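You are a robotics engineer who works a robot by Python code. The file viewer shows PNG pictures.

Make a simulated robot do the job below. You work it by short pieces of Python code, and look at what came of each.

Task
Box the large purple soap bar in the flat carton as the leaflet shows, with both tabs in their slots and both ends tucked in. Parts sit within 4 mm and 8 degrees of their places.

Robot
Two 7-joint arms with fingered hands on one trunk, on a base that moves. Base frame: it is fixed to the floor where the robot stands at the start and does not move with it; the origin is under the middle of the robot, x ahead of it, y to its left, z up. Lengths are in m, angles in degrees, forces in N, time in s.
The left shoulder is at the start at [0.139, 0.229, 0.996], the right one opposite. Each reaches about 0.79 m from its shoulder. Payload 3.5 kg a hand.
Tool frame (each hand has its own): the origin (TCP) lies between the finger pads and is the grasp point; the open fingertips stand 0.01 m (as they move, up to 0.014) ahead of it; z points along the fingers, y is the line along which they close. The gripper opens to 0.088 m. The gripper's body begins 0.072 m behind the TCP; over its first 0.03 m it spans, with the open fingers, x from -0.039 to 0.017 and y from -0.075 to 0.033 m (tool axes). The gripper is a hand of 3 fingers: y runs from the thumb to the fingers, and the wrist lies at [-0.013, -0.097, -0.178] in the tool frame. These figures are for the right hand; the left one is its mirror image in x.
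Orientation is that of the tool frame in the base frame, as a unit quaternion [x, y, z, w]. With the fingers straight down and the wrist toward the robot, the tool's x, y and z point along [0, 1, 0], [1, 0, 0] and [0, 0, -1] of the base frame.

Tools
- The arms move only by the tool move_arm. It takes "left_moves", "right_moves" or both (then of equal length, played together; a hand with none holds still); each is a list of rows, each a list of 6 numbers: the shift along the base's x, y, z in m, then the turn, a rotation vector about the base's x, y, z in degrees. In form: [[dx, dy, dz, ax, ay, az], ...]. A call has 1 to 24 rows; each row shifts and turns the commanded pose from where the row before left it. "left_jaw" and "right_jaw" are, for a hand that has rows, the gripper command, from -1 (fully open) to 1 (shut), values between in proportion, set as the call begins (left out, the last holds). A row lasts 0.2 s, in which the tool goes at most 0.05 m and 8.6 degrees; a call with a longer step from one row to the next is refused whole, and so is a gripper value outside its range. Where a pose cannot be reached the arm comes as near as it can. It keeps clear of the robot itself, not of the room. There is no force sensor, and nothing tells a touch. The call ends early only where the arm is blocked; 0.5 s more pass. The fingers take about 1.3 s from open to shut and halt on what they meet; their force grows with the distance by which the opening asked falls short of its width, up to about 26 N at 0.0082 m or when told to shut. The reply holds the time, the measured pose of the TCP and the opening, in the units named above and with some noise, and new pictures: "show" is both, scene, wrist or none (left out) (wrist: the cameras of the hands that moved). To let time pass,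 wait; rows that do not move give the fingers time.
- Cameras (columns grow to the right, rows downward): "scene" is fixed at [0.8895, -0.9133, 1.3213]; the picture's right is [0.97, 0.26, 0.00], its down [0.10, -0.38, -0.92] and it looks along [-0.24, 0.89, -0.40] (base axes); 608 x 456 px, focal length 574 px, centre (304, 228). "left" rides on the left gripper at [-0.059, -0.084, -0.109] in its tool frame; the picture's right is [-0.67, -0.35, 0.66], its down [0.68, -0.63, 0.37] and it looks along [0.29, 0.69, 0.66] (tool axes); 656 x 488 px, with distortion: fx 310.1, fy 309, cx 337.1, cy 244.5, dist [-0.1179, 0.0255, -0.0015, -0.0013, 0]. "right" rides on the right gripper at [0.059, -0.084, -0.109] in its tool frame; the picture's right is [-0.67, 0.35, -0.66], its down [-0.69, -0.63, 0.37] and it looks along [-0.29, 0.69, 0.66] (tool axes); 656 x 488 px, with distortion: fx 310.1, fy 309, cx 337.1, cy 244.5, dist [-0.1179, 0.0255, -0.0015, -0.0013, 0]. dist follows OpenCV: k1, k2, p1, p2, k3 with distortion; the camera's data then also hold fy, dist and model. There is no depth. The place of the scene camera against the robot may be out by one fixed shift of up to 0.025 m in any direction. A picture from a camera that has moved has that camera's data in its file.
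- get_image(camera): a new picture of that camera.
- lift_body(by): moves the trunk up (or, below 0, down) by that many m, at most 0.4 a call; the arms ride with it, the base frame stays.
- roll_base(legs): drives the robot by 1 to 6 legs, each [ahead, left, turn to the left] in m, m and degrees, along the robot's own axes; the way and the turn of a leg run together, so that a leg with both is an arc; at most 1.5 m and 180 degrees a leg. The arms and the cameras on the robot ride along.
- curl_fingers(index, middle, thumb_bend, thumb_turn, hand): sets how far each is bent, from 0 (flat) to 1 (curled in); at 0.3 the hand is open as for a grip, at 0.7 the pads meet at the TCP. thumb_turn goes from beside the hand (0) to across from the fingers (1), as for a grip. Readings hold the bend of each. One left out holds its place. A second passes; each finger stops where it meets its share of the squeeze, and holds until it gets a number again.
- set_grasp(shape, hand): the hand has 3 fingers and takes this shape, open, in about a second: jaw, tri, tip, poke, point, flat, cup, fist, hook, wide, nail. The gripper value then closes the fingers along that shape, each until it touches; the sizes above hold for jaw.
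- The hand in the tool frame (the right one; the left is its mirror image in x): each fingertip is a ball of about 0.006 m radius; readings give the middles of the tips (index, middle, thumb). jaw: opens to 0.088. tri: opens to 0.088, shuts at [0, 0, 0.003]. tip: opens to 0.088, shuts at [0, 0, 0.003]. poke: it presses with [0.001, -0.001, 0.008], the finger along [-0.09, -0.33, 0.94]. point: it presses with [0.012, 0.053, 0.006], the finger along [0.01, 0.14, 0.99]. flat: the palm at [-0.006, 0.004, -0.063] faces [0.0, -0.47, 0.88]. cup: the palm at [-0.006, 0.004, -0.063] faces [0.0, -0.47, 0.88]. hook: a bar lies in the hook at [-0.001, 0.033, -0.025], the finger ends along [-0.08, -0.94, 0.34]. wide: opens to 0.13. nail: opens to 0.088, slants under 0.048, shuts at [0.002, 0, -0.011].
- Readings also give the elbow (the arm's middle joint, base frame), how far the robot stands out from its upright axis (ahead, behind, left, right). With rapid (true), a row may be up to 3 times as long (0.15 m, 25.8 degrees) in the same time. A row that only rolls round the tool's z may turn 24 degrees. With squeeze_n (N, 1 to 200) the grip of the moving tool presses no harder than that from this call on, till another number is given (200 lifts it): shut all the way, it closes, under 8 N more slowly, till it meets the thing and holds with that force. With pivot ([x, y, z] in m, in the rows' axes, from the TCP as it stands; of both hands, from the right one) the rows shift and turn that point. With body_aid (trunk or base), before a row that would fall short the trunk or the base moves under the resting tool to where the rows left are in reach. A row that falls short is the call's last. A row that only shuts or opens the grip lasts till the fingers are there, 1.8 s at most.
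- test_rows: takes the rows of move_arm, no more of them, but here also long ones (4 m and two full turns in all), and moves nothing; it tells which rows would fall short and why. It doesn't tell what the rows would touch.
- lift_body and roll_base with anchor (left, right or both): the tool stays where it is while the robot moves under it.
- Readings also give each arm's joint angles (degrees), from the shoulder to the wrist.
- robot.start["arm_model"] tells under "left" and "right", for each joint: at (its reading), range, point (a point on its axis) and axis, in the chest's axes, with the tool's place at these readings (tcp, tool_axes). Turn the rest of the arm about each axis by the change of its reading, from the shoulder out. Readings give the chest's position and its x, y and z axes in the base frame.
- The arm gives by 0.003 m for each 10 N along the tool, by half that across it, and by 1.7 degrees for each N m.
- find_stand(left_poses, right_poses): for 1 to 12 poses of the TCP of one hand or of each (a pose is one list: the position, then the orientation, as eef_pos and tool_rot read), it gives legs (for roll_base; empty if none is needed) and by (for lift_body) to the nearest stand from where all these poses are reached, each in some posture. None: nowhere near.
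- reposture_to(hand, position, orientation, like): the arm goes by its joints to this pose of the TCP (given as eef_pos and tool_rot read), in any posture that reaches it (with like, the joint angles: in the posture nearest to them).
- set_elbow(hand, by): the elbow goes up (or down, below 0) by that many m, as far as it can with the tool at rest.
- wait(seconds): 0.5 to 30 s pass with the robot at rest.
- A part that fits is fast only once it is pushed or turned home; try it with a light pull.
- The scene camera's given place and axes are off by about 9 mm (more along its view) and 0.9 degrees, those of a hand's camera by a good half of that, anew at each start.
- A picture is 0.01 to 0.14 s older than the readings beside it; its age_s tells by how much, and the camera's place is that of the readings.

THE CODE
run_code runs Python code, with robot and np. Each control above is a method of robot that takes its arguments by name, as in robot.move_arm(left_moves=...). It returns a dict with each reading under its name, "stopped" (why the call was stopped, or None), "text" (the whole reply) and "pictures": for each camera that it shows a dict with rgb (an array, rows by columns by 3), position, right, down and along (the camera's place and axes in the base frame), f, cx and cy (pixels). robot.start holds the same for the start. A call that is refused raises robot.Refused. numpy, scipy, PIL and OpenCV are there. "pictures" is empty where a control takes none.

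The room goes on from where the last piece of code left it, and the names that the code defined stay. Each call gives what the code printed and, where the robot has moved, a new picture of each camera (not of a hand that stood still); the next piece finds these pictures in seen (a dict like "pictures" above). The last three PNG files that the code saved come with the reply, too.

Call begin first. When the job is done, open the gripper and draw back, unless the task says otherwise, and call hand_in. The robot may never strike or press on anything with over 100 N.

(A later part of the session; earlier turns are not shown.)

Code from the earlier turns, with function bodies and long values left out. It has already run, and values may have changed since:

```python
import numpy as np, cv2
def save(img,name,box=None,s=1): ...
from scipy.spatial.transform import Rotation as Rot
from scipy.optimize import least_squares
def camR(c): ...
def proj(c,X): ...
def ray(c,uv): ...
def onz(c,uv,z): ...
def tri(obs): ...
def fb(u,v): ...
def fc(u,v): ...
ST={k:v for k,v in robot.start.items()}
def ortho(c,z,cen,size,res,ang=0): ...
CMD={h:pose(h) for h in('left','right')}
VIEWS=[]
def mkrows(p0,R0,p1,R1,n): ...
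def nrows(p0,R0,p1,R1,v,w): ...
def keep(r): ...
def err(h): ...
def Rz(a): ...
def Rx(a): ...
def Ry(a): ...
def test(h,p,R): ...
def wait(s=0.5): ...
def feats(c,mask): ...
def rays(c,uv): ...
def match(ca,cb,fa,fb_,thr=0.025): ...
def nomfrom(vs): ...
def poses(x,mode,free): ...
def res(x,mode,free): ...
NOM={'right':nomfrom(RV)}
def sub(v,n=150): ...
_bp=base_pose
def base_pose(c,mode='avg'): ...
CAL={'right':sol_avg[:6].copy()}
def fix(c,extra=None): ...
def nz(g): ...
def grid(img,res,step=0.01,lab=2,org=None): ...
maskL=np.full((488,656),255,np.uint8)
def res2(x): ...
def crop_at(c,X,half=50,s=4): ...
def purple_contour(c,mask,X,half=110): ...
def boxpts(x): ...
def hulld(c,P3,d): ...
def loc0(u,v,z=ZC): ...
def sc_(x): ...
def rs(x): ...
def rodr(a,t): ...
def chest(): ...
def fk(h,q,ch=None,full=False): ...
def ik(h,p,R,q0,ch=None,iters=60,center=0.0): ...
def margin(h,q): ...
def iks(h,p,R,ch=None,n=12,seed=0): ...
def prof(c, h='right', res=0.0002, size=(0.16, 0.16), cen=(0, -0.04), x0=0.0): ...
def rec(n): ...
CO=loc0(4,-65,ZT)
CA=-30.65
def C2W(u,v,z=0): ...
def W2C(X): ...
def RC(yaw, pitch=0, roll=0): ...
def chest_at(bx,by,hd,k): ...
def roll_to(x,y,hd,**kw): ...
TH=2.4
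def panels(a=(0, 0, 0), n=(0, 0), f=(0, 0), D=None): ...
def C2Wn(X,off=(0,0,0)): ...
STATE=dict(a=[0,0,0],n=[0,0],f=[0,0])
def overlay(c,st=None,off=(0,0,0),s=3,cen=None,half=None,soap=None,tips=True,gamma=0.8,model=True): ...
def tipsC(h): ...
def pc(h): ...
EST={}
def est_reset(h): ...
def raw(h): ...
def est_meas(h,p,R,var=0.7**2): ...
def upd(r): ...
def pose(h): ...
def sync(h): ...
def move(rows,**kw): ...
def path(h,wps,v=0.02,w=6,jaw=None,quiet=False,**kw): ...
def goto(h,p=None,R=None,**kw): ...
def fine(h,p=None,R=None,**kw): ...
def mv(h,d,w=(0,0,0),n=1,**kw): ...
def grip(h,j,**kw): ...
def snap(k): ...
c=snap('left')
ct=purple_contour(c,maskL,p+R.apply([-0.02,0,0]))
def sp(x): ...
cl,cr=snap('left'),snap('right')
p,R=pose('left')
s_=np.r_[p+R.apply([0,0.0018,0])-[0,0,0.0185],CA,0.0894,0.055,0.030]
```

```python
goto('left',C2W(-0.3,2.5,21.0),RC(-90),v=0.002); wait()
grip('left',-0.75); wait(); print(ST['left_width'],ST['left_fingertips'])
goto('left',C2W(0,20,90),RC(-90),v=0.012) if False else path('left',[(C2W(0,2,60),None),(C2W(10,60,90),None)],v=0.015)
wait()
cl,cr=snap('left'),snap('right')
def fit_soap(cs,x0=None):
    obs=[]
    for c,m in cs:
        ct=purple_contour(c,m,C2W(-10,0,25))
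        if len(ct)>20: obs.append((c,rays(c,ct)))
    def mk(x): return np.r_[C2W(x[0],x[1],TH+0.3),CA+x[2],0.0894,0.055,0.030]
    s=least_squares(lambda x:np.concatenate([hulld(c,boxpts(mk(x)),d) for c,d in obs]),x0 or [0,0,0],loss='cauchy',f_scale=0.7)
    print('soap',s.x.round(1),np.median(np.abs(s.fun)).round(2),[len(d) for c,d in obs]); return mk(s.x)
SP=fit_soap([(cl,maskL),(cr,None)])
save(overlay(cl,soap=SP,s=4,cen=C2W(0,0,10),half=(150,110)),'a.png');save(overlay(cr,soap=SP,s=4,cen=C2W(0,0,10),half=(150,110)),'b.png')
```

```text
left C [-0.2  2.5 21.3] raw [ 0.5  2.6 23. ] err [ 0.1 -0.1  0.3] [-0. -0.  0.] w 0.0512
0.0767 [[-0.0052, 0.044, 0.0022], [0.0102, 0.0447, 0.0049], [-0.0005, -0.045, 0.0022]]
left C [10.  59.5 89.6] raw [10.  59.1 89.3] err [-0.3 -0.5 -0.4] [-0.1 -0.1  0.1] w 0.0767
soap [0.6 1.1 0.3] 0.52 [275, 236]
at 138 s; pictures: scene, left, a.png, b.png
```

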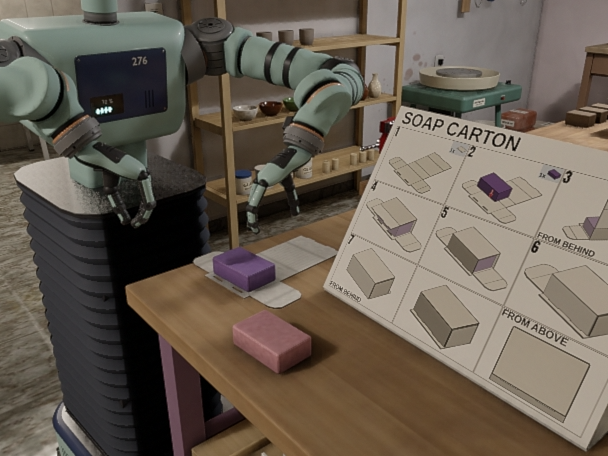

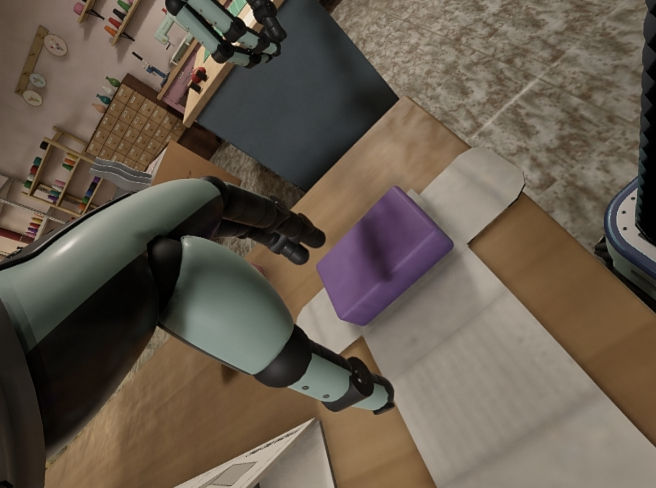

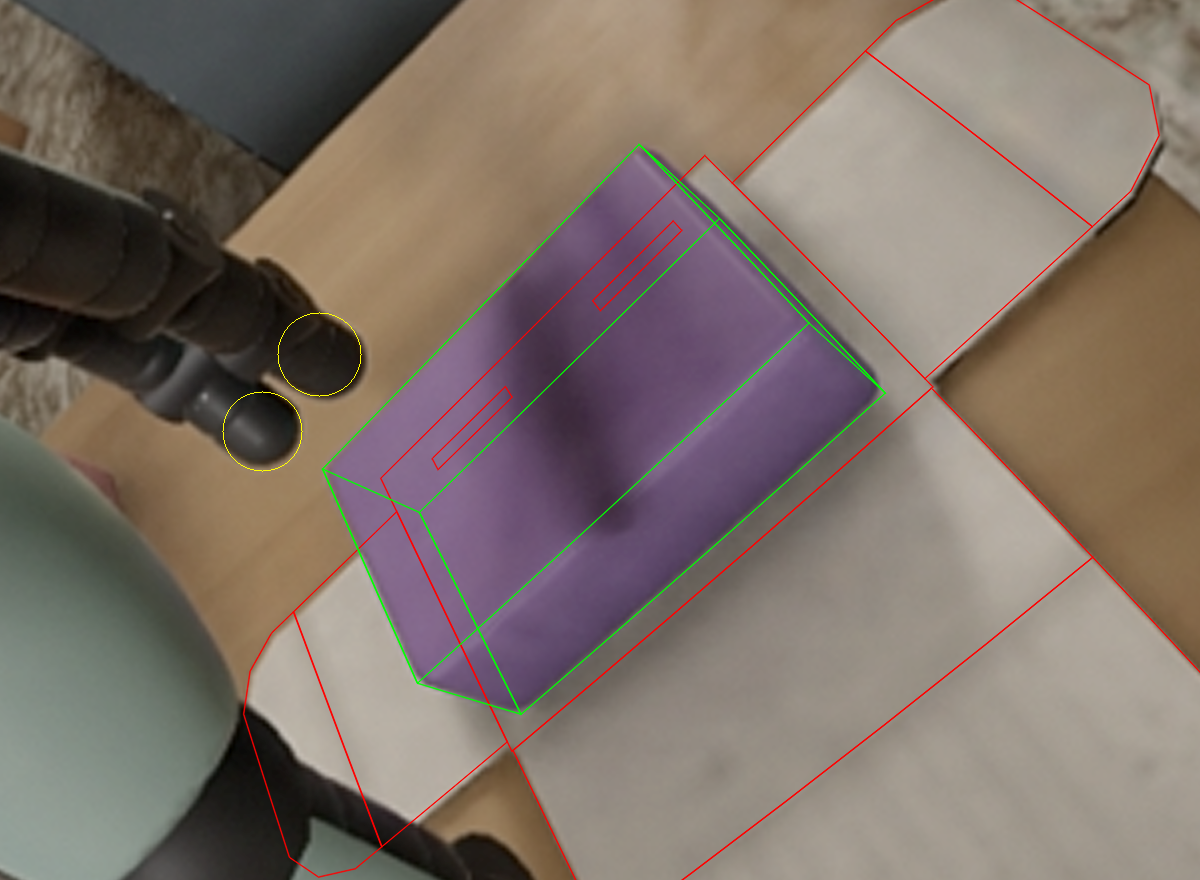

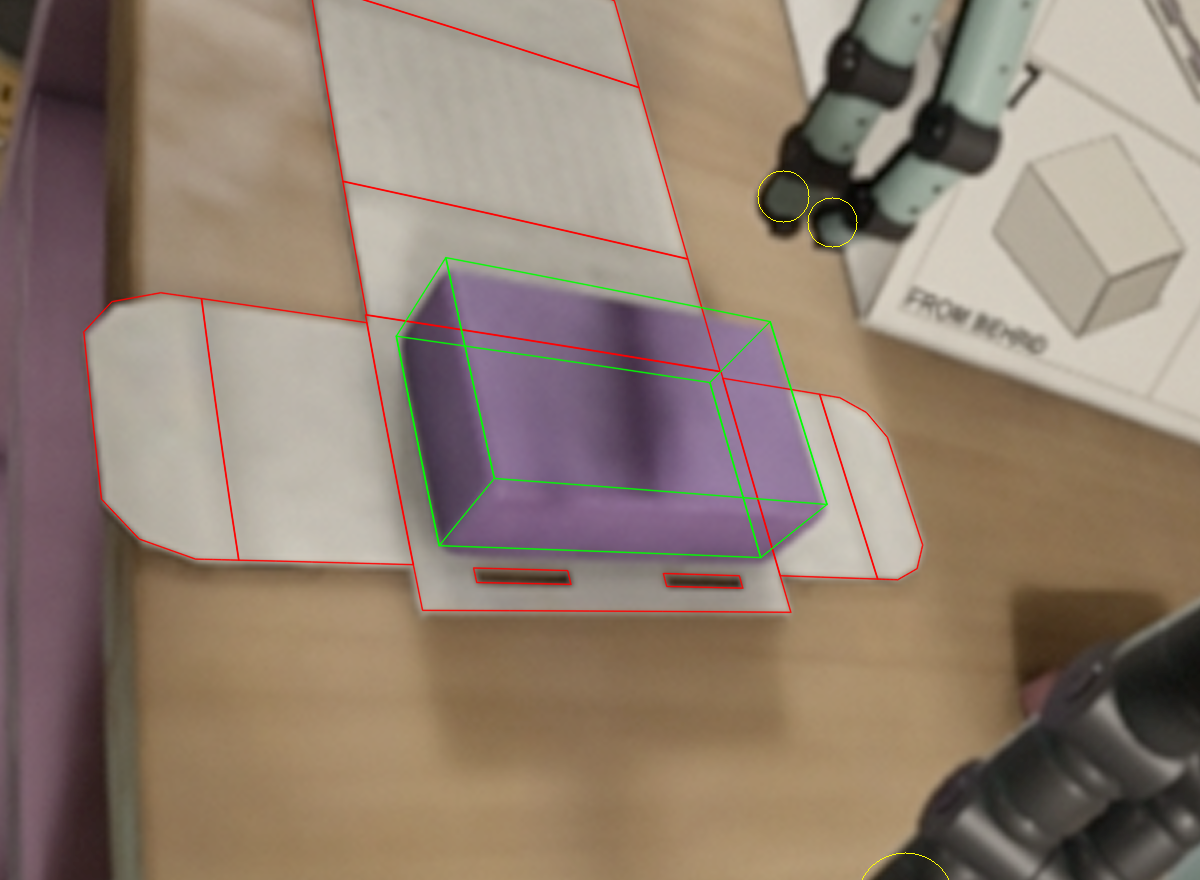

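```python
def shape(h,s): return upd(robot.set_grasp(shape=s,hand=h))
def curl(h,**kw): return upd(robot.curl_fingers(hand=h,**kw))
def tipgo(h,k,Xc,R,**kw):
    t=np.array(ST[h+'_fingertips'][k]) if np.isscalar(k) else np.array(k)
    return goto(h,C2W(*Xc)-R.apply(t),R,**kw)
goto('left',C2W(0,160,70),RC(-90))
shape('left','nail'); grip('left',0.2); wait(); print(ST['left_fingertips'],ST['left_bend'])
curl('left',index=1.0,middle=1.0); wait(); print(ST['left_fingertips'],ST['left_bend'])
shape('right','tip'); grip('right',0.3); wait(); print(ST['right_fingertips'])
Rh=RC(90,0,-25)
print(test('right',C2W(-68,0,40),Rh)); print(ST['right_joint angles'])
print([(q.round(0),margin('right',q).round(0)) for q in iks('right',C2W(-68,0,12),Rh,n=10)])
```

```text
left C [  0.6 160.5  70.6] raw [  0.9 160.8  70.9] err [0.7 0.1 0.6] [ 0.1 -0.   0.1] w 0.0767
[[-0.001, 0.0238, -0.0106], [0.008, -0.0032, -0.0382], [-0.0009, -0.0248, -0.0107]] [0.62, 0.93, 0.42, 1.0]
[[-0.0047, -0.0009, -0.0239], [0.0084, -0.006, -0.0478], [-0.0009, -0.0248, -0.0107]] [0.83, 1.0, 0.42, 1.0]
[[-0.0002, 0.0214, 0.0025], [-0.007, -0.0019, -0.0392], [-0.0002, -0.0214, 0.0029]]
every row is in reach
right fingertips at the last pose, as now bent (base frame): [[0.538, -0.106, 0.897], [0.516, -0.121, 0.938], [0.517, -0.143, 0.897]]
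[62.6, 80.4, -49.5, 128.6, -122.7, 67.3, -171.0]
[(array([ 38.,  34., -39., 119.,  71., -82., -11.]), np.float64(25.0)), (array([ 68.,  53., -76., 120.,  61., -48.,   7.]), np.float64(24.0)), (array([  44.,   41.,  -46.,  119., -151.,   73.,  132.]), np.float64(13.0)), (array([ 20., -16.,  -3., 118., 153., 127.,  54.]), np.float64(7.0)), (array([  97.,   52., -109.,  120., -158.,   29., -156.]), np.float64(6.0))]
at 149 s; pictures: scene, right, left
```

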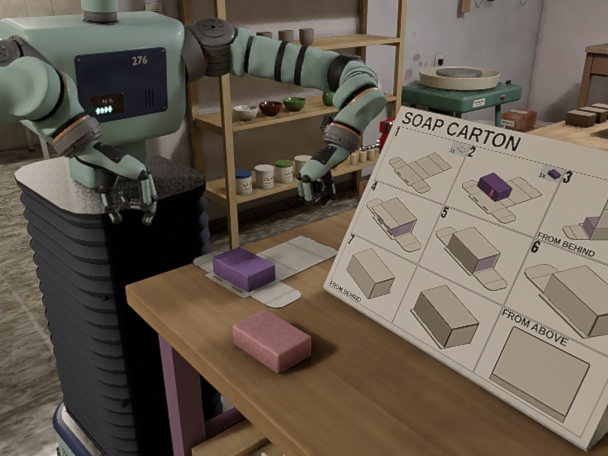

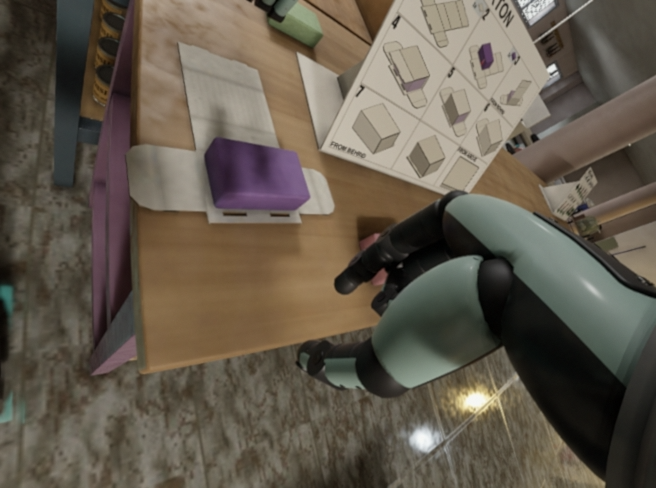

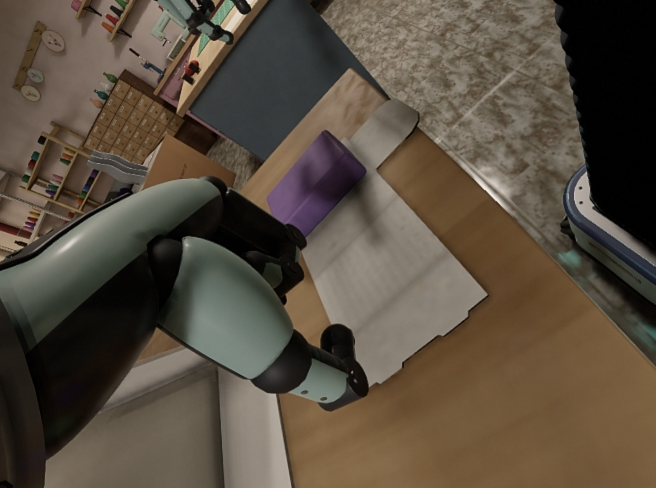

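```python
goto('right',C2W(-60,-200,260),RC(40))
tgt=C2W(-50,-200,270); Rt=RC(60)
s=iks('right',tgt,Rt,n=14); print([(q.round(0),margin('right',q).round(0)) for q in s])
q=[q for q in s if q[4]>0 and q[5]<0][0]
try:
    r=upd(robot.reposture_to(hand='right',position=list(map(float,tgt)),orientation=list(map(float,Rt.as_quat())),like=list(map(float,q))))
except robot.Refused as e: print(e)
sync('right'); print(ST['right_joint angles'],pc('right'),pc('left'))
```

```text
t: 150.2
 ['right hand out of reach, approached as far as the arm can: row 4 (row 4: joint 7 at its end (1 is at the shoulder); short by 0.01 m and 1.0 degrees)']
[(array([101.,  92., -76., 110., -76.,  72., 138.]), np.float64(34.0)), (array([ 66.,  80., -28., 109., -99.,  94., 139.]), np.float64(33.0)), (array([ 68.,  82., -31., 109., 138., -91.,  14.]), np.float64(26.0)), (array([ 91.,  91., -63., 110., 142., -76.,   2.]), np.float64(22.0)), (array([141.,  -5., 125., 110.,  43., 131.,   7.]), np.float64(18.0))]
[67.2, 82.7, -30.6, 110.0, 137.8, -90.3, 13.6] [ -49.9 -201.2  269.4] [  0.4 160.   71. ]
at 155 s; pictures: scene, right
```

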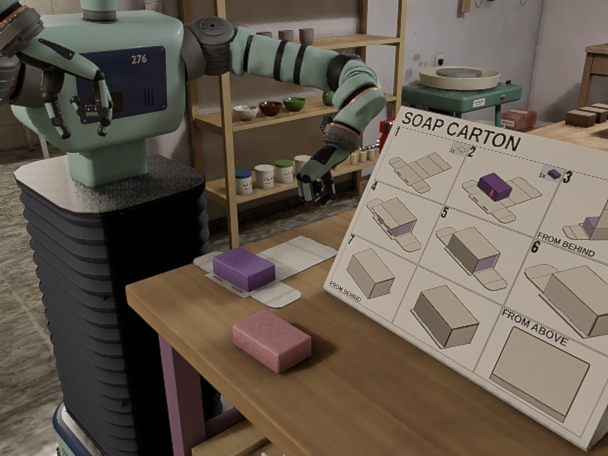

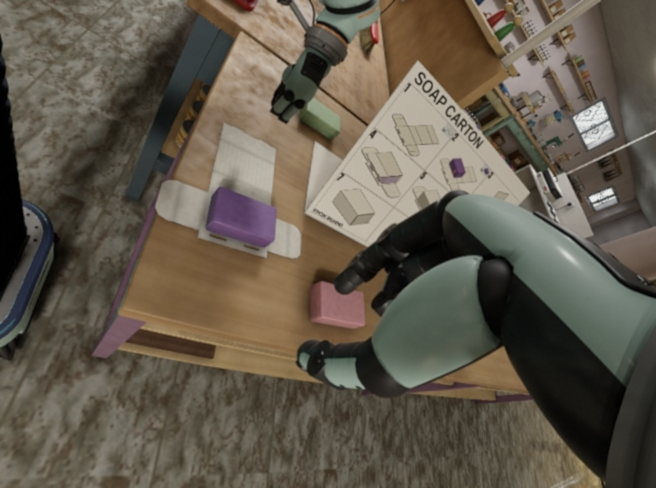

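```python
print(test('right',C2W(-68,0,60),Rh))
goto('right',C2W(-75,-20,90),Rh)
fine('right',C2W(-70,0,18),Rh); print(ST['right_joint angles'])
for k in range(6):
    mv('right',(0,0,-1.5)); print(tipsC('right')[[0,2]].round(1).tolist(),ST['right_fingertips'][0],ST['right_fingertips'][2],W2C(raw('right')[0]).round(1))
wait(); cl,cr=snap('left'),snap('right')
save(overlay(cl,soap=SP,s=6,cen=C2W(-60,0,10),half=(80,60)),'a.png')
```

```text
every row is in reach
right fingertips at the last pose, as now bent (base frame): [[0.538, -0.104, 0.917], [0.517, -0.119, 0.959], [0.517, -0.141, 0.918]]
right C [-75.4 -18.5  90.3] raw [-75.4 -18.4  90.3] err [0.4 1.5 0.3] [-0.1  0.2 -0. ] w 0.03
right C [-69.6  -0.2  18. ] raw [-68.4  -0.8  17.8] err [ 0.2 -0.4 -0. ] [ 0.1  0.  -0. ] w 0.03
[47.2, 44.2, -49.7, 121.8, 69.9, -70.8, -3.6]
[[-69.1, 21.0, 13.3], [-68.4, -21.8, 13.8]] [0.0007, 0.0214, 0.0031] [-0.0002, -0.0214, 0.0029] [-70.6  -1.3  16.3]
[[-69.1, 20.6, 11.9], [-68.4, -22.2, 12.3]] [0.0007, 0.0214, 0.0031] [-0.0002, -0.0214, 0.0029] [-69.7  -1.9  14.9]
[[-68.9, 20.6, 10.3], [-68.3, -22.2, 10.8]] [0.0007, 0.0214, 0.0031] [-0.0002, -0.0214, 0.0029] [-68.9  -0.9  13.3]
[[-68.2, 20.7, 9.7], [-68.2, -22.2, 9.5]] [-0.0002, 0.0215, 0.0028] [-0.0002, -0.0214, 0.0029] [-69.3  -0.8  12.8]
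[[-68.4, 20.8, 8.4], [-67.5, -23.4, 8.0]] [-0.0002, 0.0215, 0.0028] [-0.001, -0.0227, 0.0035] [-70.6  -0.2  11.6]
[[-68.4, 20.8, 6.9], [-67.8, -22.5, 7.3]] [-0.0002, 0.0215, 0.0028] [-0.001, -0.0218, 0.0026] [-70.6  -0.4  11.4]
at 164 s; pictures: scene, right, a.png
```

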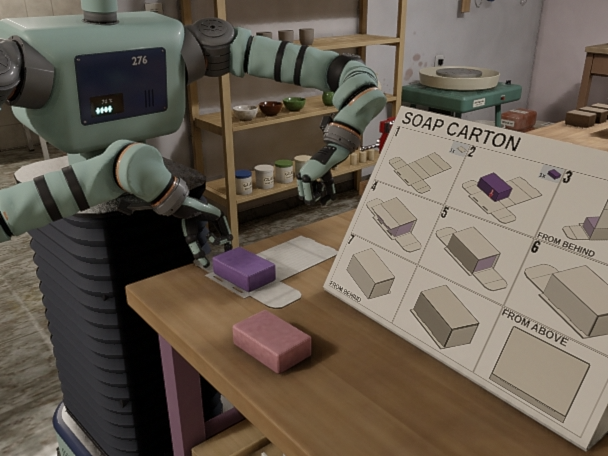

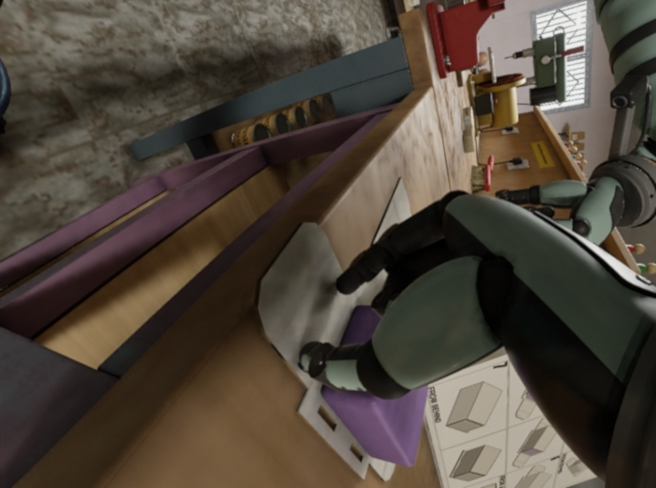

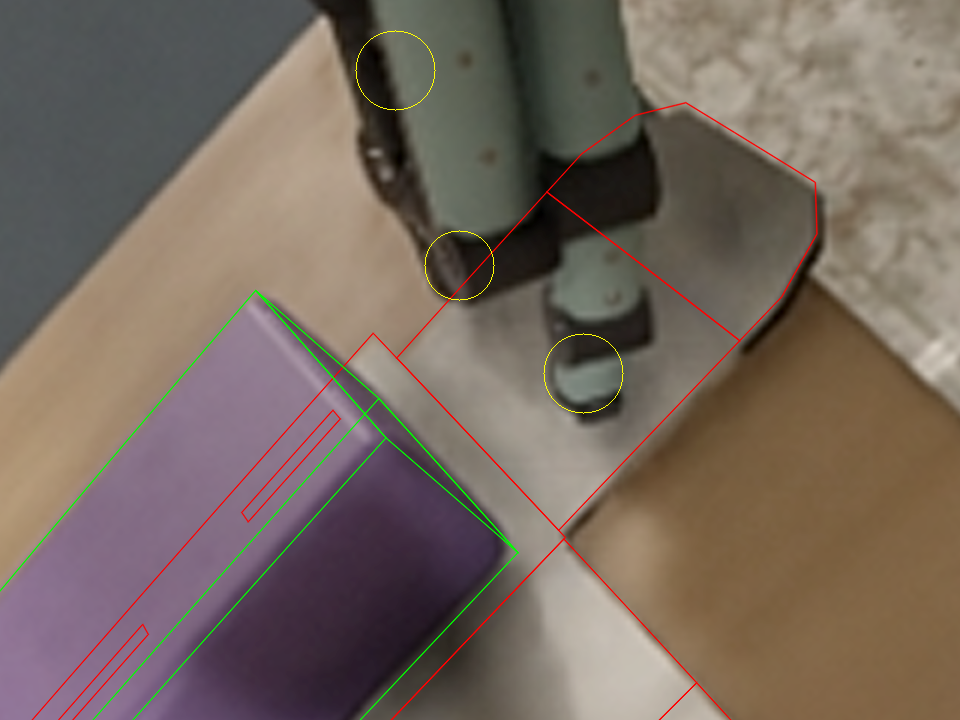

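```python
TN=np.array([-0.001,-0.0243,-0.0112])
tipgo('left',TN,(0,187,30),RC(-90)); wait(); snap('left')
tipgo('left',TN,(0,187,14),RC(-90),v=0.008)
ims=[]
for k in range(6):
    mv('left',(0,0,-1.2)); print(tipsC('left')[2].round(1).tolist(),ST['left_fingertips'][2],W2C(raw('left')[0]).round(1),ST['left_bend'])
    cl=snap('left'); ims.append(overlay(cl,s=5,cen=C2W(-5,180,3),half=(45,45),model=False,tips=False))
save(np.vstack([np.hstack(ims[:3]),np.hstack(ims[3:])]),'a.png')
```

```text
left C [  1.2 163.1  19.1] raw [  1.4 163.8  19.7] err [0.3 0.2 0.3] [-0.   0.1 -0.2] w 0.0285
left C [  1.  162.9   2.5] raw [  1.1 163.4   1.8] err [ 0.1  0.1 -0.3] [0. 0. 0.] w 0.0285
[-0.1, 187.7, 11.9] [-0.0009, -0.0248, -0.0107] [  0.2 163.2   0.5] [1.0, 1.0, 0.42, 0.98]
[-0.2, 187.7, 10.8] [-0.0009, -0.0248, -0.0107] [  0.8 162.1  -0.1] [1.0, 1.0, 0.42, 0.98]
[-0.5, 187.5, 9.5] [-0.0009, -0.0248, -0.0107] [ -0.7 162.4  -1.7] [1.0, 1.0, 0.42, 0.98]
[-0.4, 187.6, 8.2] [-0.0009, -0.0248, -0.0107] [  0.7 163.   -3.2] [1.0, 1.0, 0.42, 0.98]
[-0.3, 187.5, 6.8] [-0.0009, -0.0248, -0.0107] [  0.9 162.   -4.6] [1.0, 1.0, 0.42, 0.98]
[-0.4, 187.4, 5.7] [-0.0009, -0.0248, -0.0107] [  0.9 162.1  -4.7] [1.0, 1.0, 0.42, 0.98]
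at 171 s; pictures: scene, right, left, a.png
```

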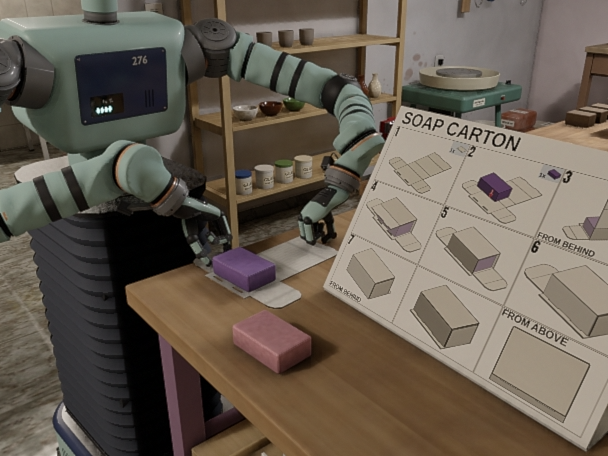

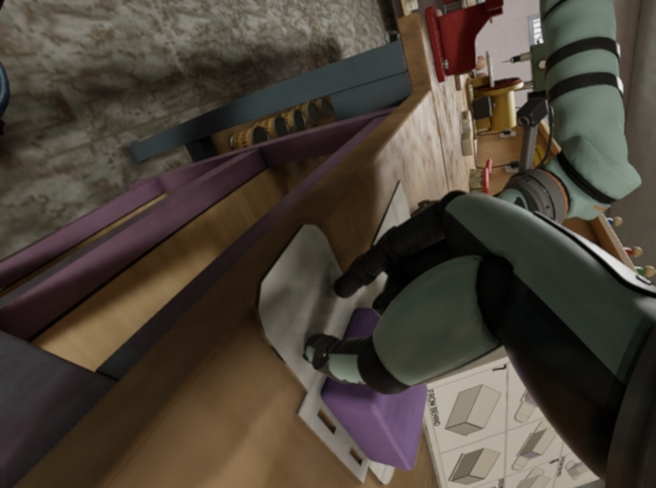

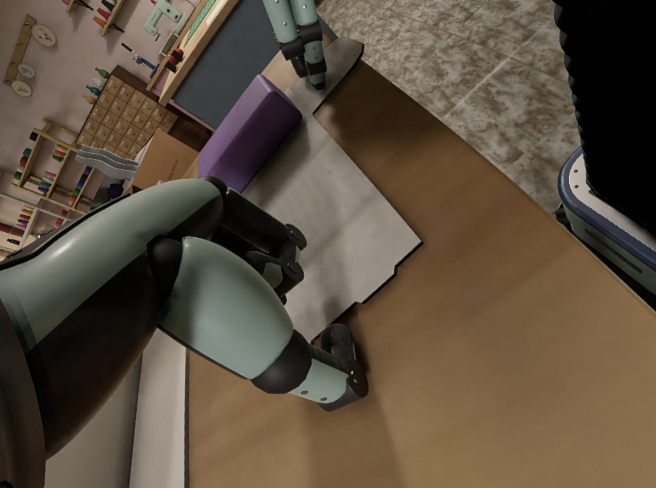

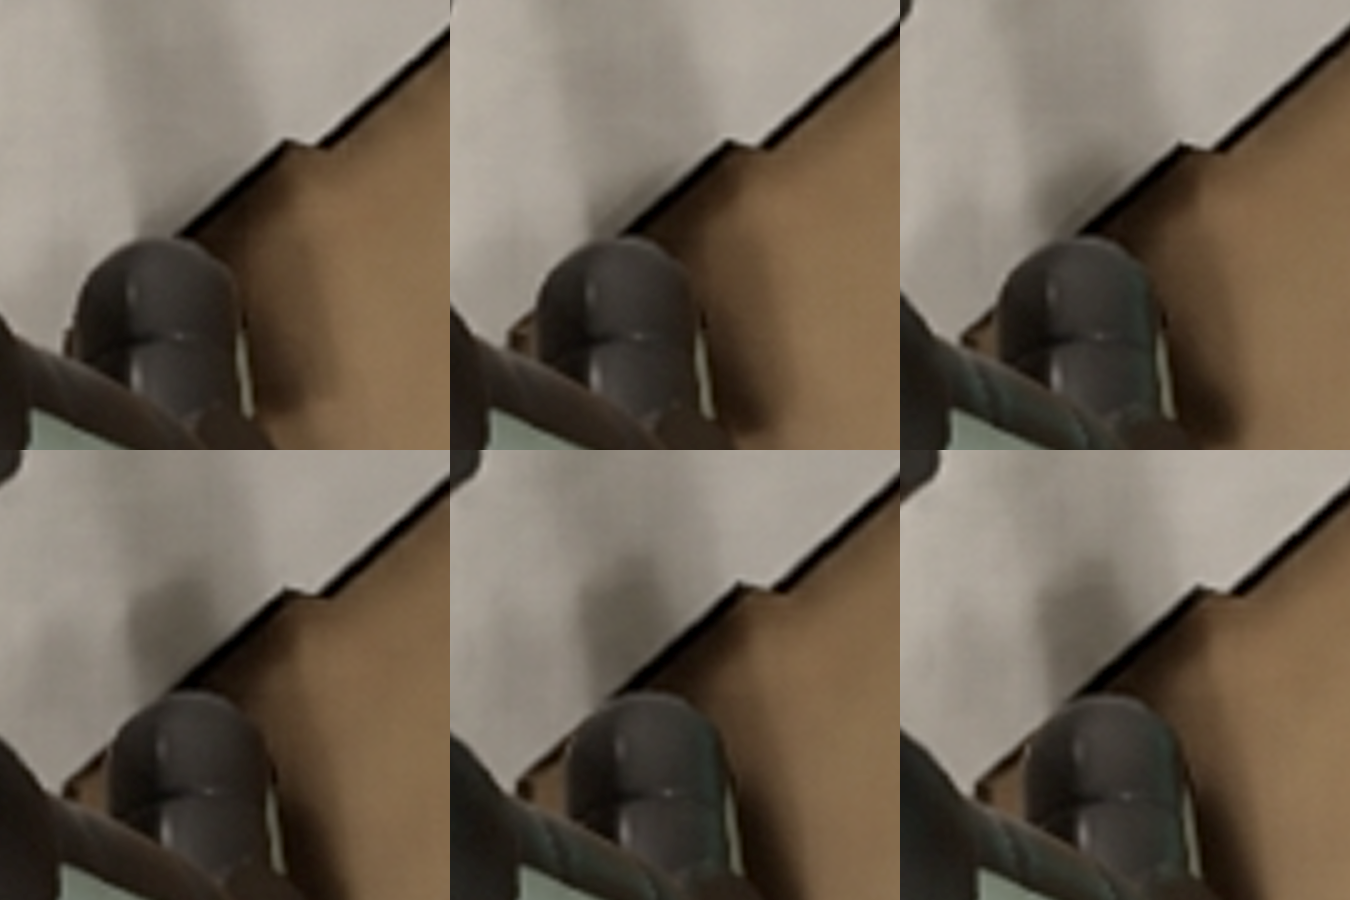

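```python
mv('left',(0,0,1.6))
ims=[]
for k,d in enumerate([-5,-2,-2,-1.5,-1.5,-1]):
    mv('left',(0,d,0),n=2); print(tipsC('left')[2].round(1).tolist(),ST['left_fingertips'][2],W2C(raw('left')[0]).round(1),ST['left_bend'])
    cl=snap('left'); ims.append(overlay(cl,s=4,cen=C2W(-18,172,3),half=(56,56),model=True,tips=False))
save(np.vstack([np.hstack(ims[:3]),np.hstack(ims[3:])]),'a.png')
```

```text
[0.1, 182.5, 7.0] [-0.0009, -0.0248, -0.0107] [  2.3 157.   -5. ] [1.0, 1.0, 0.42, 0.98]
[0.3, 180.5, 6.9] [-0.0009, -0.0248, -0.0107] [  2.3 156.1  -4.3] [1.0, 1.0, 0.42, 0.98]
[0.7, 180.8, 7.7] [-0.0006, -0.0268, -0.0113] [  2.  155.   -3.3] [1.0, 1.0, 0.41, 0.98]
[0.8, 178.4, 7.1] [-0.0006, -0.0255, -0.0109] [  1.2 153.9  -4.2] [1.0, 1.0, 0.4, 1.0]
[0.9, 177.0, 7.0] [-0.0006, -0.0255, -0.0109] [  2.2 151.6  -4.8] [1.0, 1.0, 0.4, 1.0]
[0.9, 176.3, 6.8] [-0.0006, -0.0255, -0.0109] [  2.1 151.3  -5. ] [1.0, 1.0, 0.4, 1.0]
at 176 s; pictures: scene, left, a.png
```

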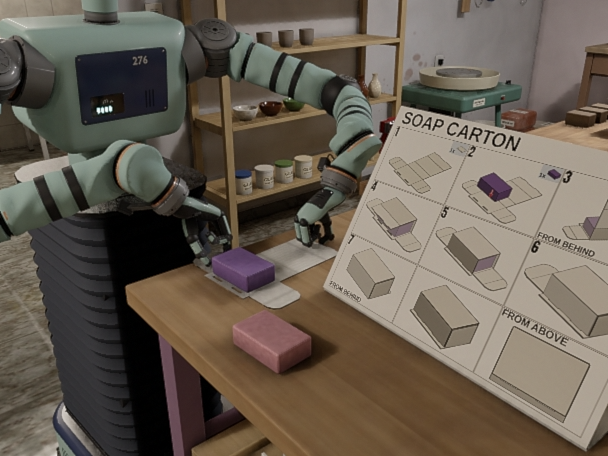

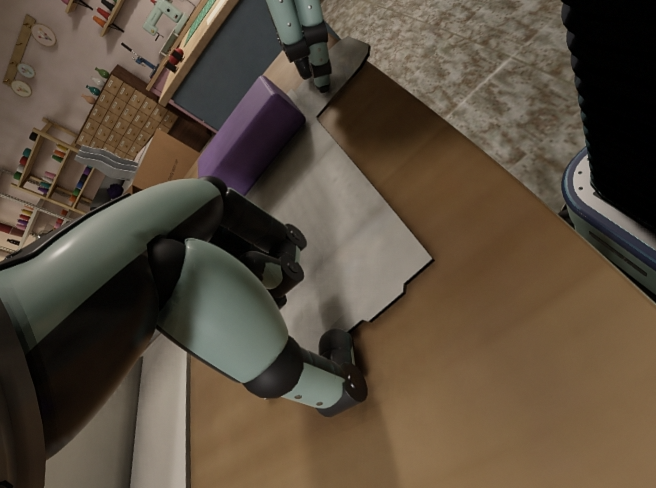

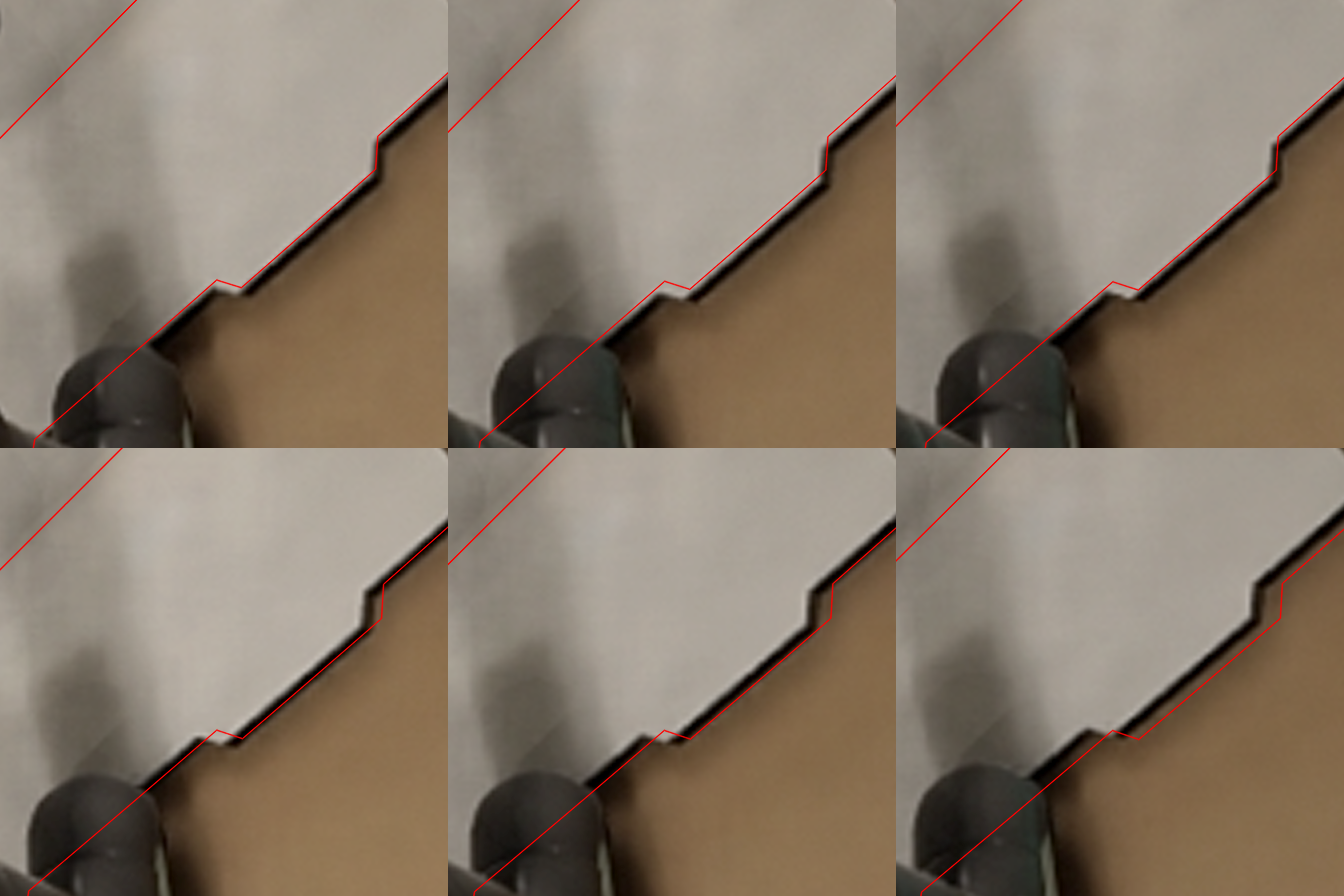

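```python
ims=[]
for k,d in enumerate([(0,-0.3,3),(0,-0.3,3),(0,-0.5,4)]):
    mv('left',d,n=2); print(tipsC('left')[2].round(1).tolist(),ST['left_fingertips'][2],W2C(raw('left')[0]).round(1),ST['left_bend'])
    cl=snap('left'); ims.append(overlay(cl,s=4,cen=C2W(-18,172,3),half=(56,56),model=True,tips=False))
save(np.hstack(ims[:3]),'a.png')
```

```text
[1.7, 178.2, 8.8] [0.0001, -0.0277, -0.0101] [  1.8 150.6  -2.5] [1.0, 1.0, 0.4, 1.0]
[0.6, 173.6, 12.6] [-0.0009, -0.0236, -0.0111] [  1.4 148.1   0.8] [1.0, 1.0, 0.42, 1.0]
[0.0, 172.7, 16.5] [-0.0009, -0.0236, -0.0111] [ -0.4 148.5   5.2] [1.0, 1.0, 0.42, 0.99]
at 178 s; pictures: scene, left, a.png
```

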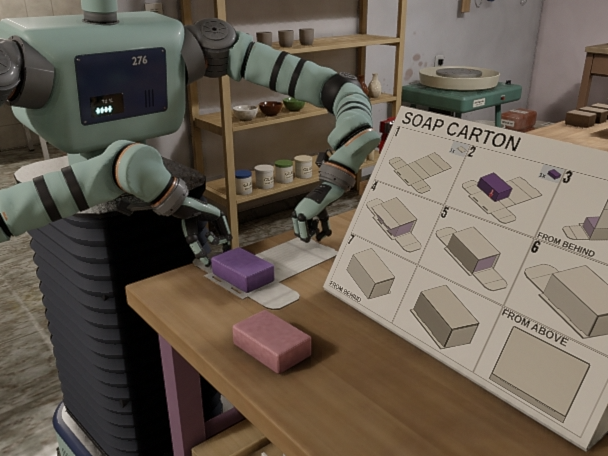

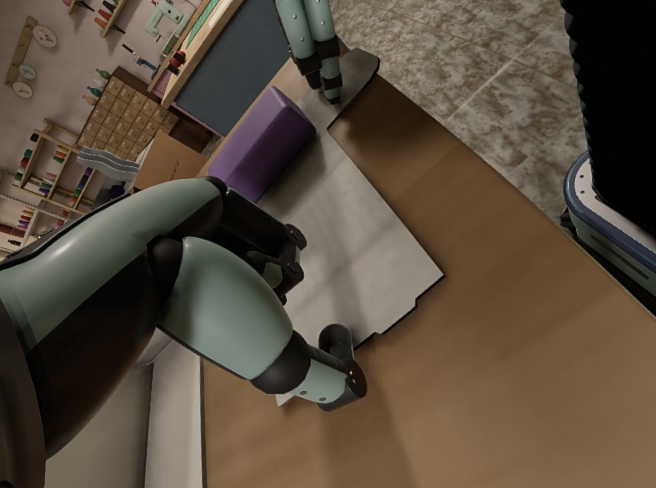

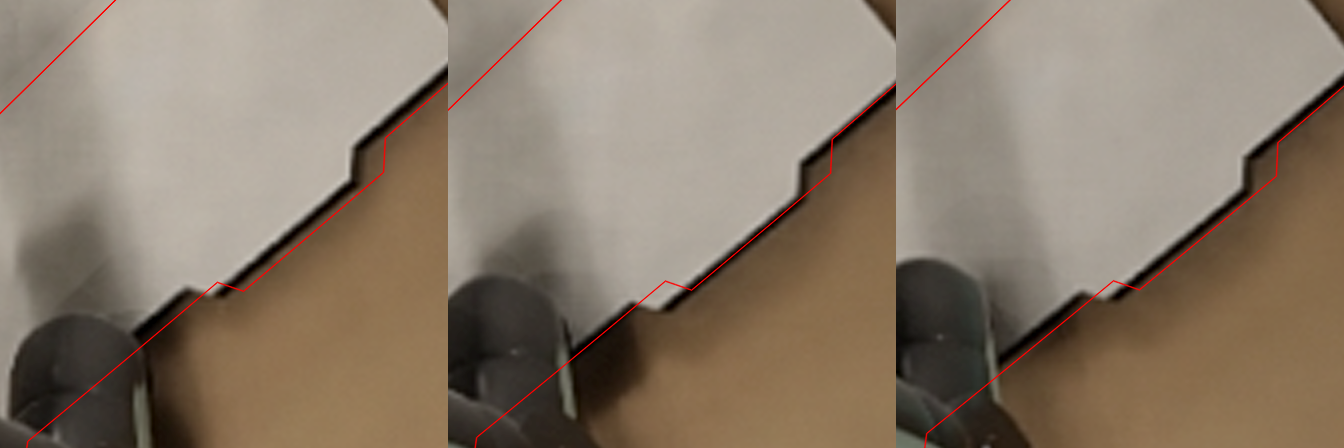

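```python
goto('left',C2W(10,150,60),RC(-90))
goto('right',C2W(-75,-10,50),Rh,v=0.01)
goto('right',C2W(-70,-120,110),RC(50))
shape('left','point'); shape('right','point'); wait()
print(ST['left_fingertips'],ST['right_fingertips'])
def samp(g,uv): return cv2.remap(g,uv[...,0].astype(np.float32),uv[...,1].astype(np.float32),cv2.INTER_LINEAR)
def whiteness(c):
    im=c['rgb'].astype(np.float32)+2
    return cv2.GaussianBlur(np.minimum(im[...,2],im[...,1]),(0,0),0.6)
def fit_flat(cs,names,off0=(0,0,0),st=None,rng_=(6,3,2)):
    # fit the planar pose of the carton from the outer edges of flat-lying panels
    st=st or STATE; pts=[]
    for nm,o,e,t,nn,ol in panels(**st):
        if nm not in names: continue
        P0=np.array([o+e*a+t*b+nn*TH/2 for a,b in ol]); cen=P0.mean(0)
        for i in range(len(P0)):
            a,b=P0[i],P0[(i+1)%len(P0)]; L_=np.linalg.norm(b-a)
            if L_<9: continue
            d=(b-a)/L_; n=np.cross(d,nn); n*=np.sign(np.dot(n,a-cen))
            if abs(ol[i][0])<1e-6 and abs(ol[(i+1)%len(ol)][0])<1e-6: continue
            for s_ in np.arange(2,L_-1.9,2.0):
                X=a+d*s_
                if nm=='base' and X[1]>-34: continue
                if nm in('back','top','n1','f1') and abs(np.dot(n,e))>0.9: continue
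                pts.append((X,n))
    X=np.array([p[0] for p in pts]);N=np.array([p[1] for p in pts]); off=np.array(off0,float)
    for rg in rng_:
        ss=np.arange(-rg,rg+.01,0.2); A=[];B=[]
        for c in cs:
            g=whiteness(c); Q=(X[:,None]+ss[None,:,None]*N[:,None]).reshape(-1,3); W=C2Wn(Q,off)
            uv=proj(c,W).reshape(len(X),len(ss),2); Yc=((W-c['position'])@camR(c).T).reshape(len(X),len(ss),3)[:,0]
            ok=(uv[...,0].min(1)>3)&(uv[...,1].min(1)>3)&(uv[...,0].max(1)<g.shape[1]-3)&(uv[...,1].max(1)<g.shape[0]-3)&(np.hypot(Yc[:,0],Yc[:,1])<1.6*Yc[:,2])
            v=samp(g,uv); gr=-np.gradient(v,axis=1); k=gr.argmax(1)
            im=c['rgb'].astype(np.float32); inn=samp(im,uv[:,:1])[:,0]+1
            ok&=(k>0)&(k<len(ss)-1)&((v[:,0]-v[:,-1])>0.3*v[:,0])&(inn.min(1)/inn.max(1)>0.72)&(inn[:,0]>=inn[:,2])&(inn[:,0]>=inn[:,1]-3)&(v[:,0]>60)
            for i in np.where(ok)[0]:
                n=Rz(off[2]).apply(N[i]); x=Rz(off[2]).apply(X[i]); A.append([n[0],n[1],np.radians(1)*(x[0]*n[1]-x[1]*n[0])]); B.append(ss[k[i]])
        A=np.array(A);B=np.array(B)
        s=least_squares(lambda x:A@x-B,np.zeros(3),loss='soft_l1',f_scale=0.3); off+=s.x
    print('carton off',off.round(2),'n',len(B),'res',np.median(np.abs(s.fun)).round(2)); return off
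def setframe(off):
    global CO,CA
    CO=C2W(off[0],off[1],0); CA=CA+off[2]
cl,cr=snap('left'),snap('right')
off=fit_flat([cl,cr],('base','back','top','front','n1','n2','f1','f2'))
setframe(off); SP=fit_soap([(cl,maskL),(cr,None)])
save(overlay(cl,soap=SP,s=2),'a.png');save(overlay(cr,soap=SP,s=4,cen=C2W(0,30,10),half=(150,120)),'b.png')
```

```text
left C [  9.8 149.7  59.6] raw [  9.5 149.3  59. ] err [-0.3 -0.1 -0.4] [-0. -0.  0.] w 0.0278
right C [-74.2  -9.3  47.1] raw [-74.   -9.1  46.7] err [ 1.1  0.2 -2.9] [ 0.3 -0.1  0.3] w 0.0286
right C [ -69.8 -121.4  110.7] raw [ -69.7 -121.6  110.8] err [-0.5 -1.3  0.7] [ 0.1  0.  -0.1] w 0.0286
[[-0.012, 0.053, 0.0005], [0.0081, -0.0067, -0.0481], [-0.015, 0.0266, -0.0225]] [[0.0122, 0.0532, 0.0001], [-0.0088, -0.0061, -0.0483], [0.0152, 0.0253, -0.023]]
carton off [ 0.51 -2.28 -0.91] n 373 res 0.25
soap [ 0.3 -0.9 -0.6] 0.65 [192, 233]
at 186 s; pictures: scene, right, left, a.png, b.png
```

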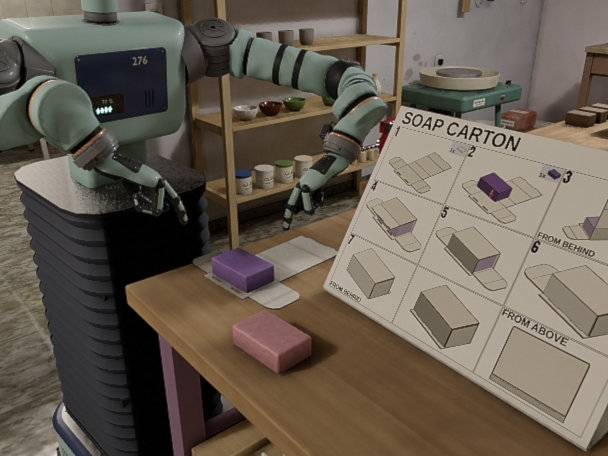

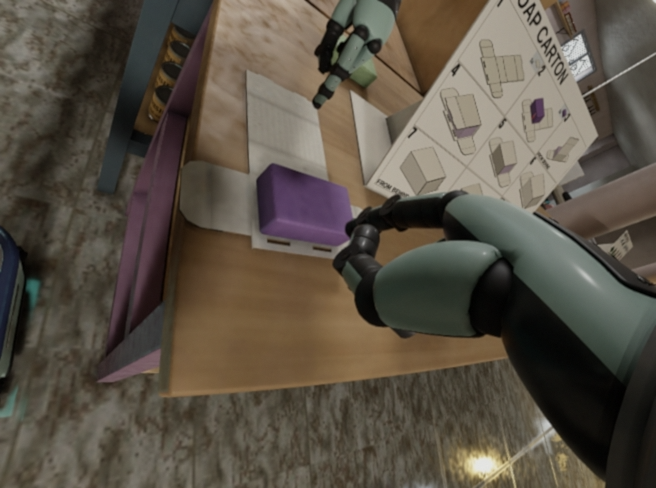

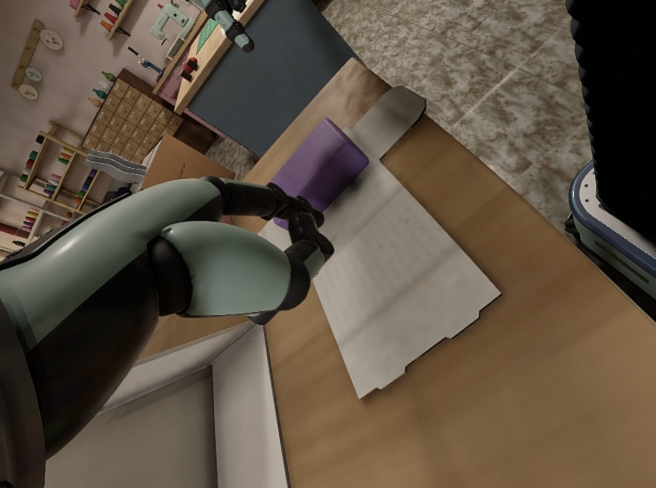

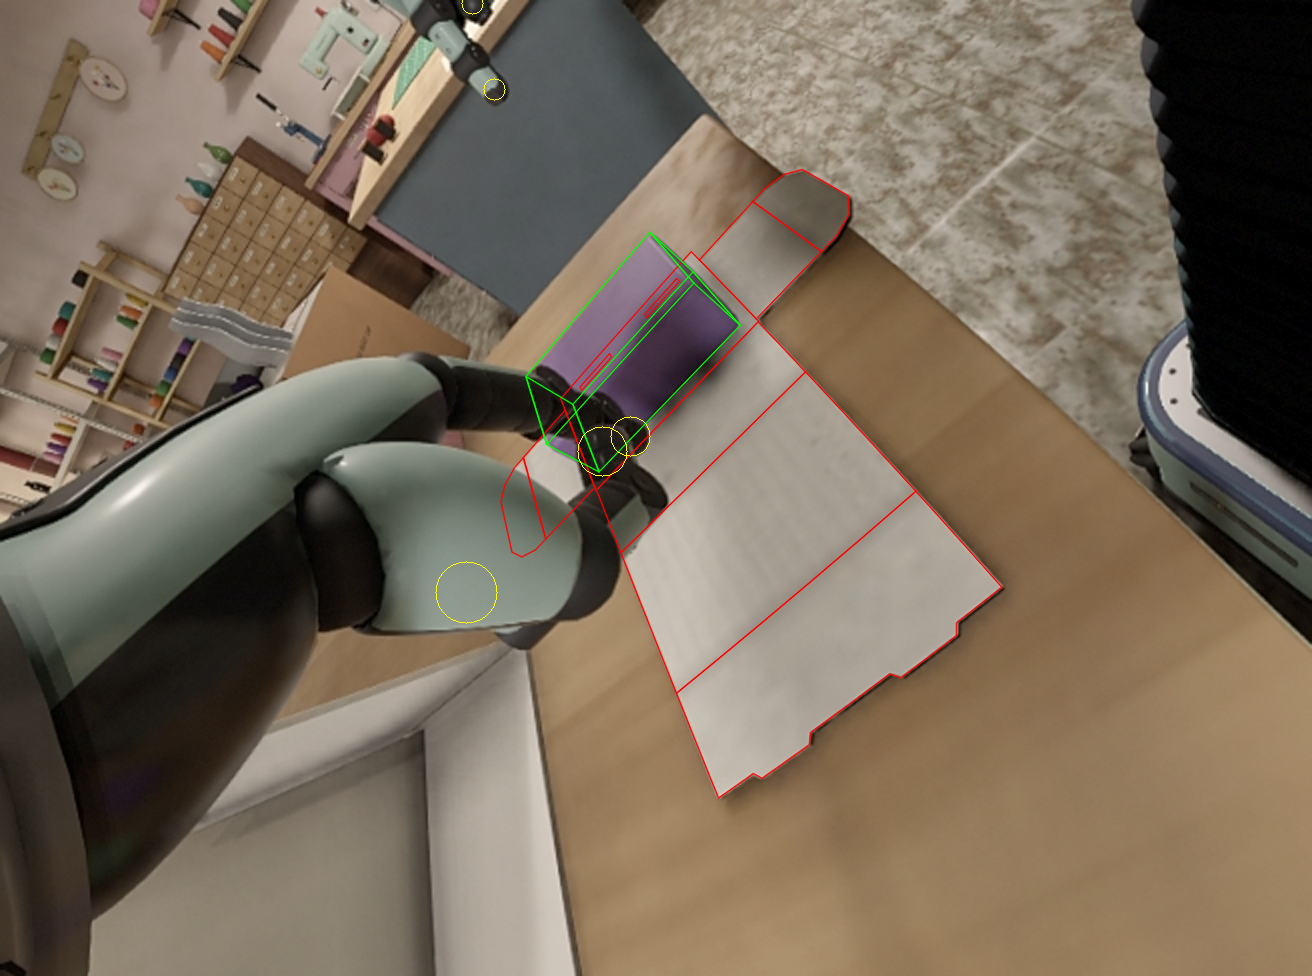

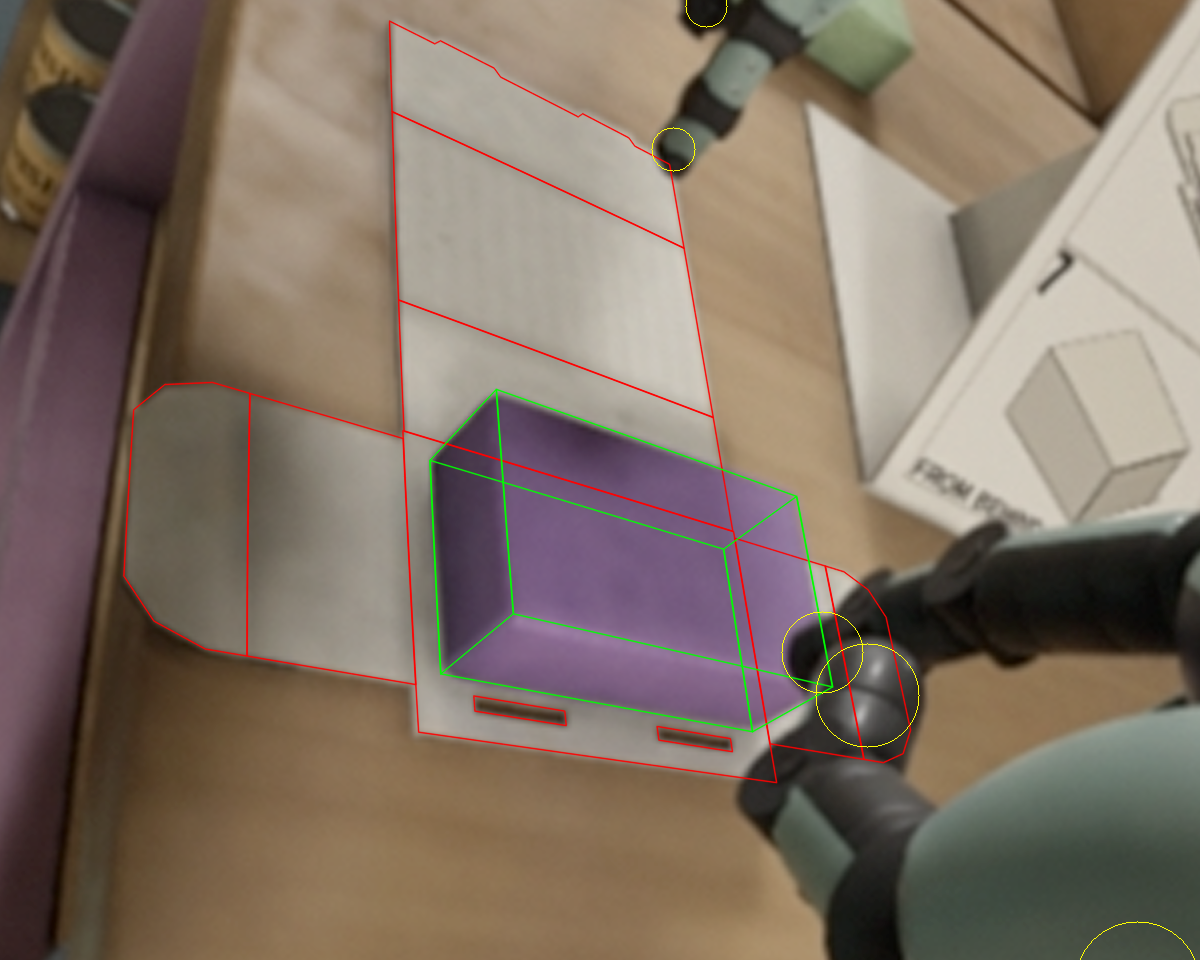

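```python
PL=np.array([-0.012,0.0527,0.0003]); PR=np.array([0.012,0.0527,0.0003])
def tp(t,Xc,R): return (C2W(*Xc)-R.apply(t),R)
Rl=RC(-90,-5)
path('left',[tp(PL,(25,125,25),Rl)]); wait(); snap('left')
path('left',[tp(PL,(25,125,10),Rl)],v=0.006)
for k in range(3):
    mv('left',(0,0,-1.2)); print(tipsC('left')[0].round(1),W2C(raw('left')[0]).round(1),ST['left_fingertips'][0])
wp=[tp(PL,Rz(a).apply([25,125,6.4]),Rz(a*0.6)*Rl) for a in np.arange(3,13,3)]
path('left',wp,v=0.006); wait()
cr=snap('right'); save(overlay(cr,off=(0,0,12),s=4,cen=C2W(0,30,10),half=(150,120)),'b.png')
```

```text
left C [ 37.2 178.1  29.6] raw [ 37.4 179.1  29.2] err [ 0.5  0.5 -0.3] [-0.2 -0.1 -0. ] w 0.0
left C [ 37.  177.5  14.7] raw [ 37.1 177.6  14.2] err [ 0.   0.  -0.2] [ 0.1  0.  -0. ] w 0.0
[ 25.7 124.7   8.9] [ 37.2 176.9  15.3] [-0.0113, 0.0529, 0.0003]
[ 25.8 124.8   8.1] [ 37.3 177.7  14.4] [-0.0113, 0.0529, 0.0003]
[ 25.9 124.7   6.8] [ 37.4 177.1  11.2] [-0.0113, 0.0529, 0.0003]
left C [  3.8 180.6  12.2] raw [  3.9 179.8  13.7] err [-0.2 -0.4  0.9] [ 0.1 -0.  -0. ] w 0.0
at 192 s; pictures: scene, left, b.png
```

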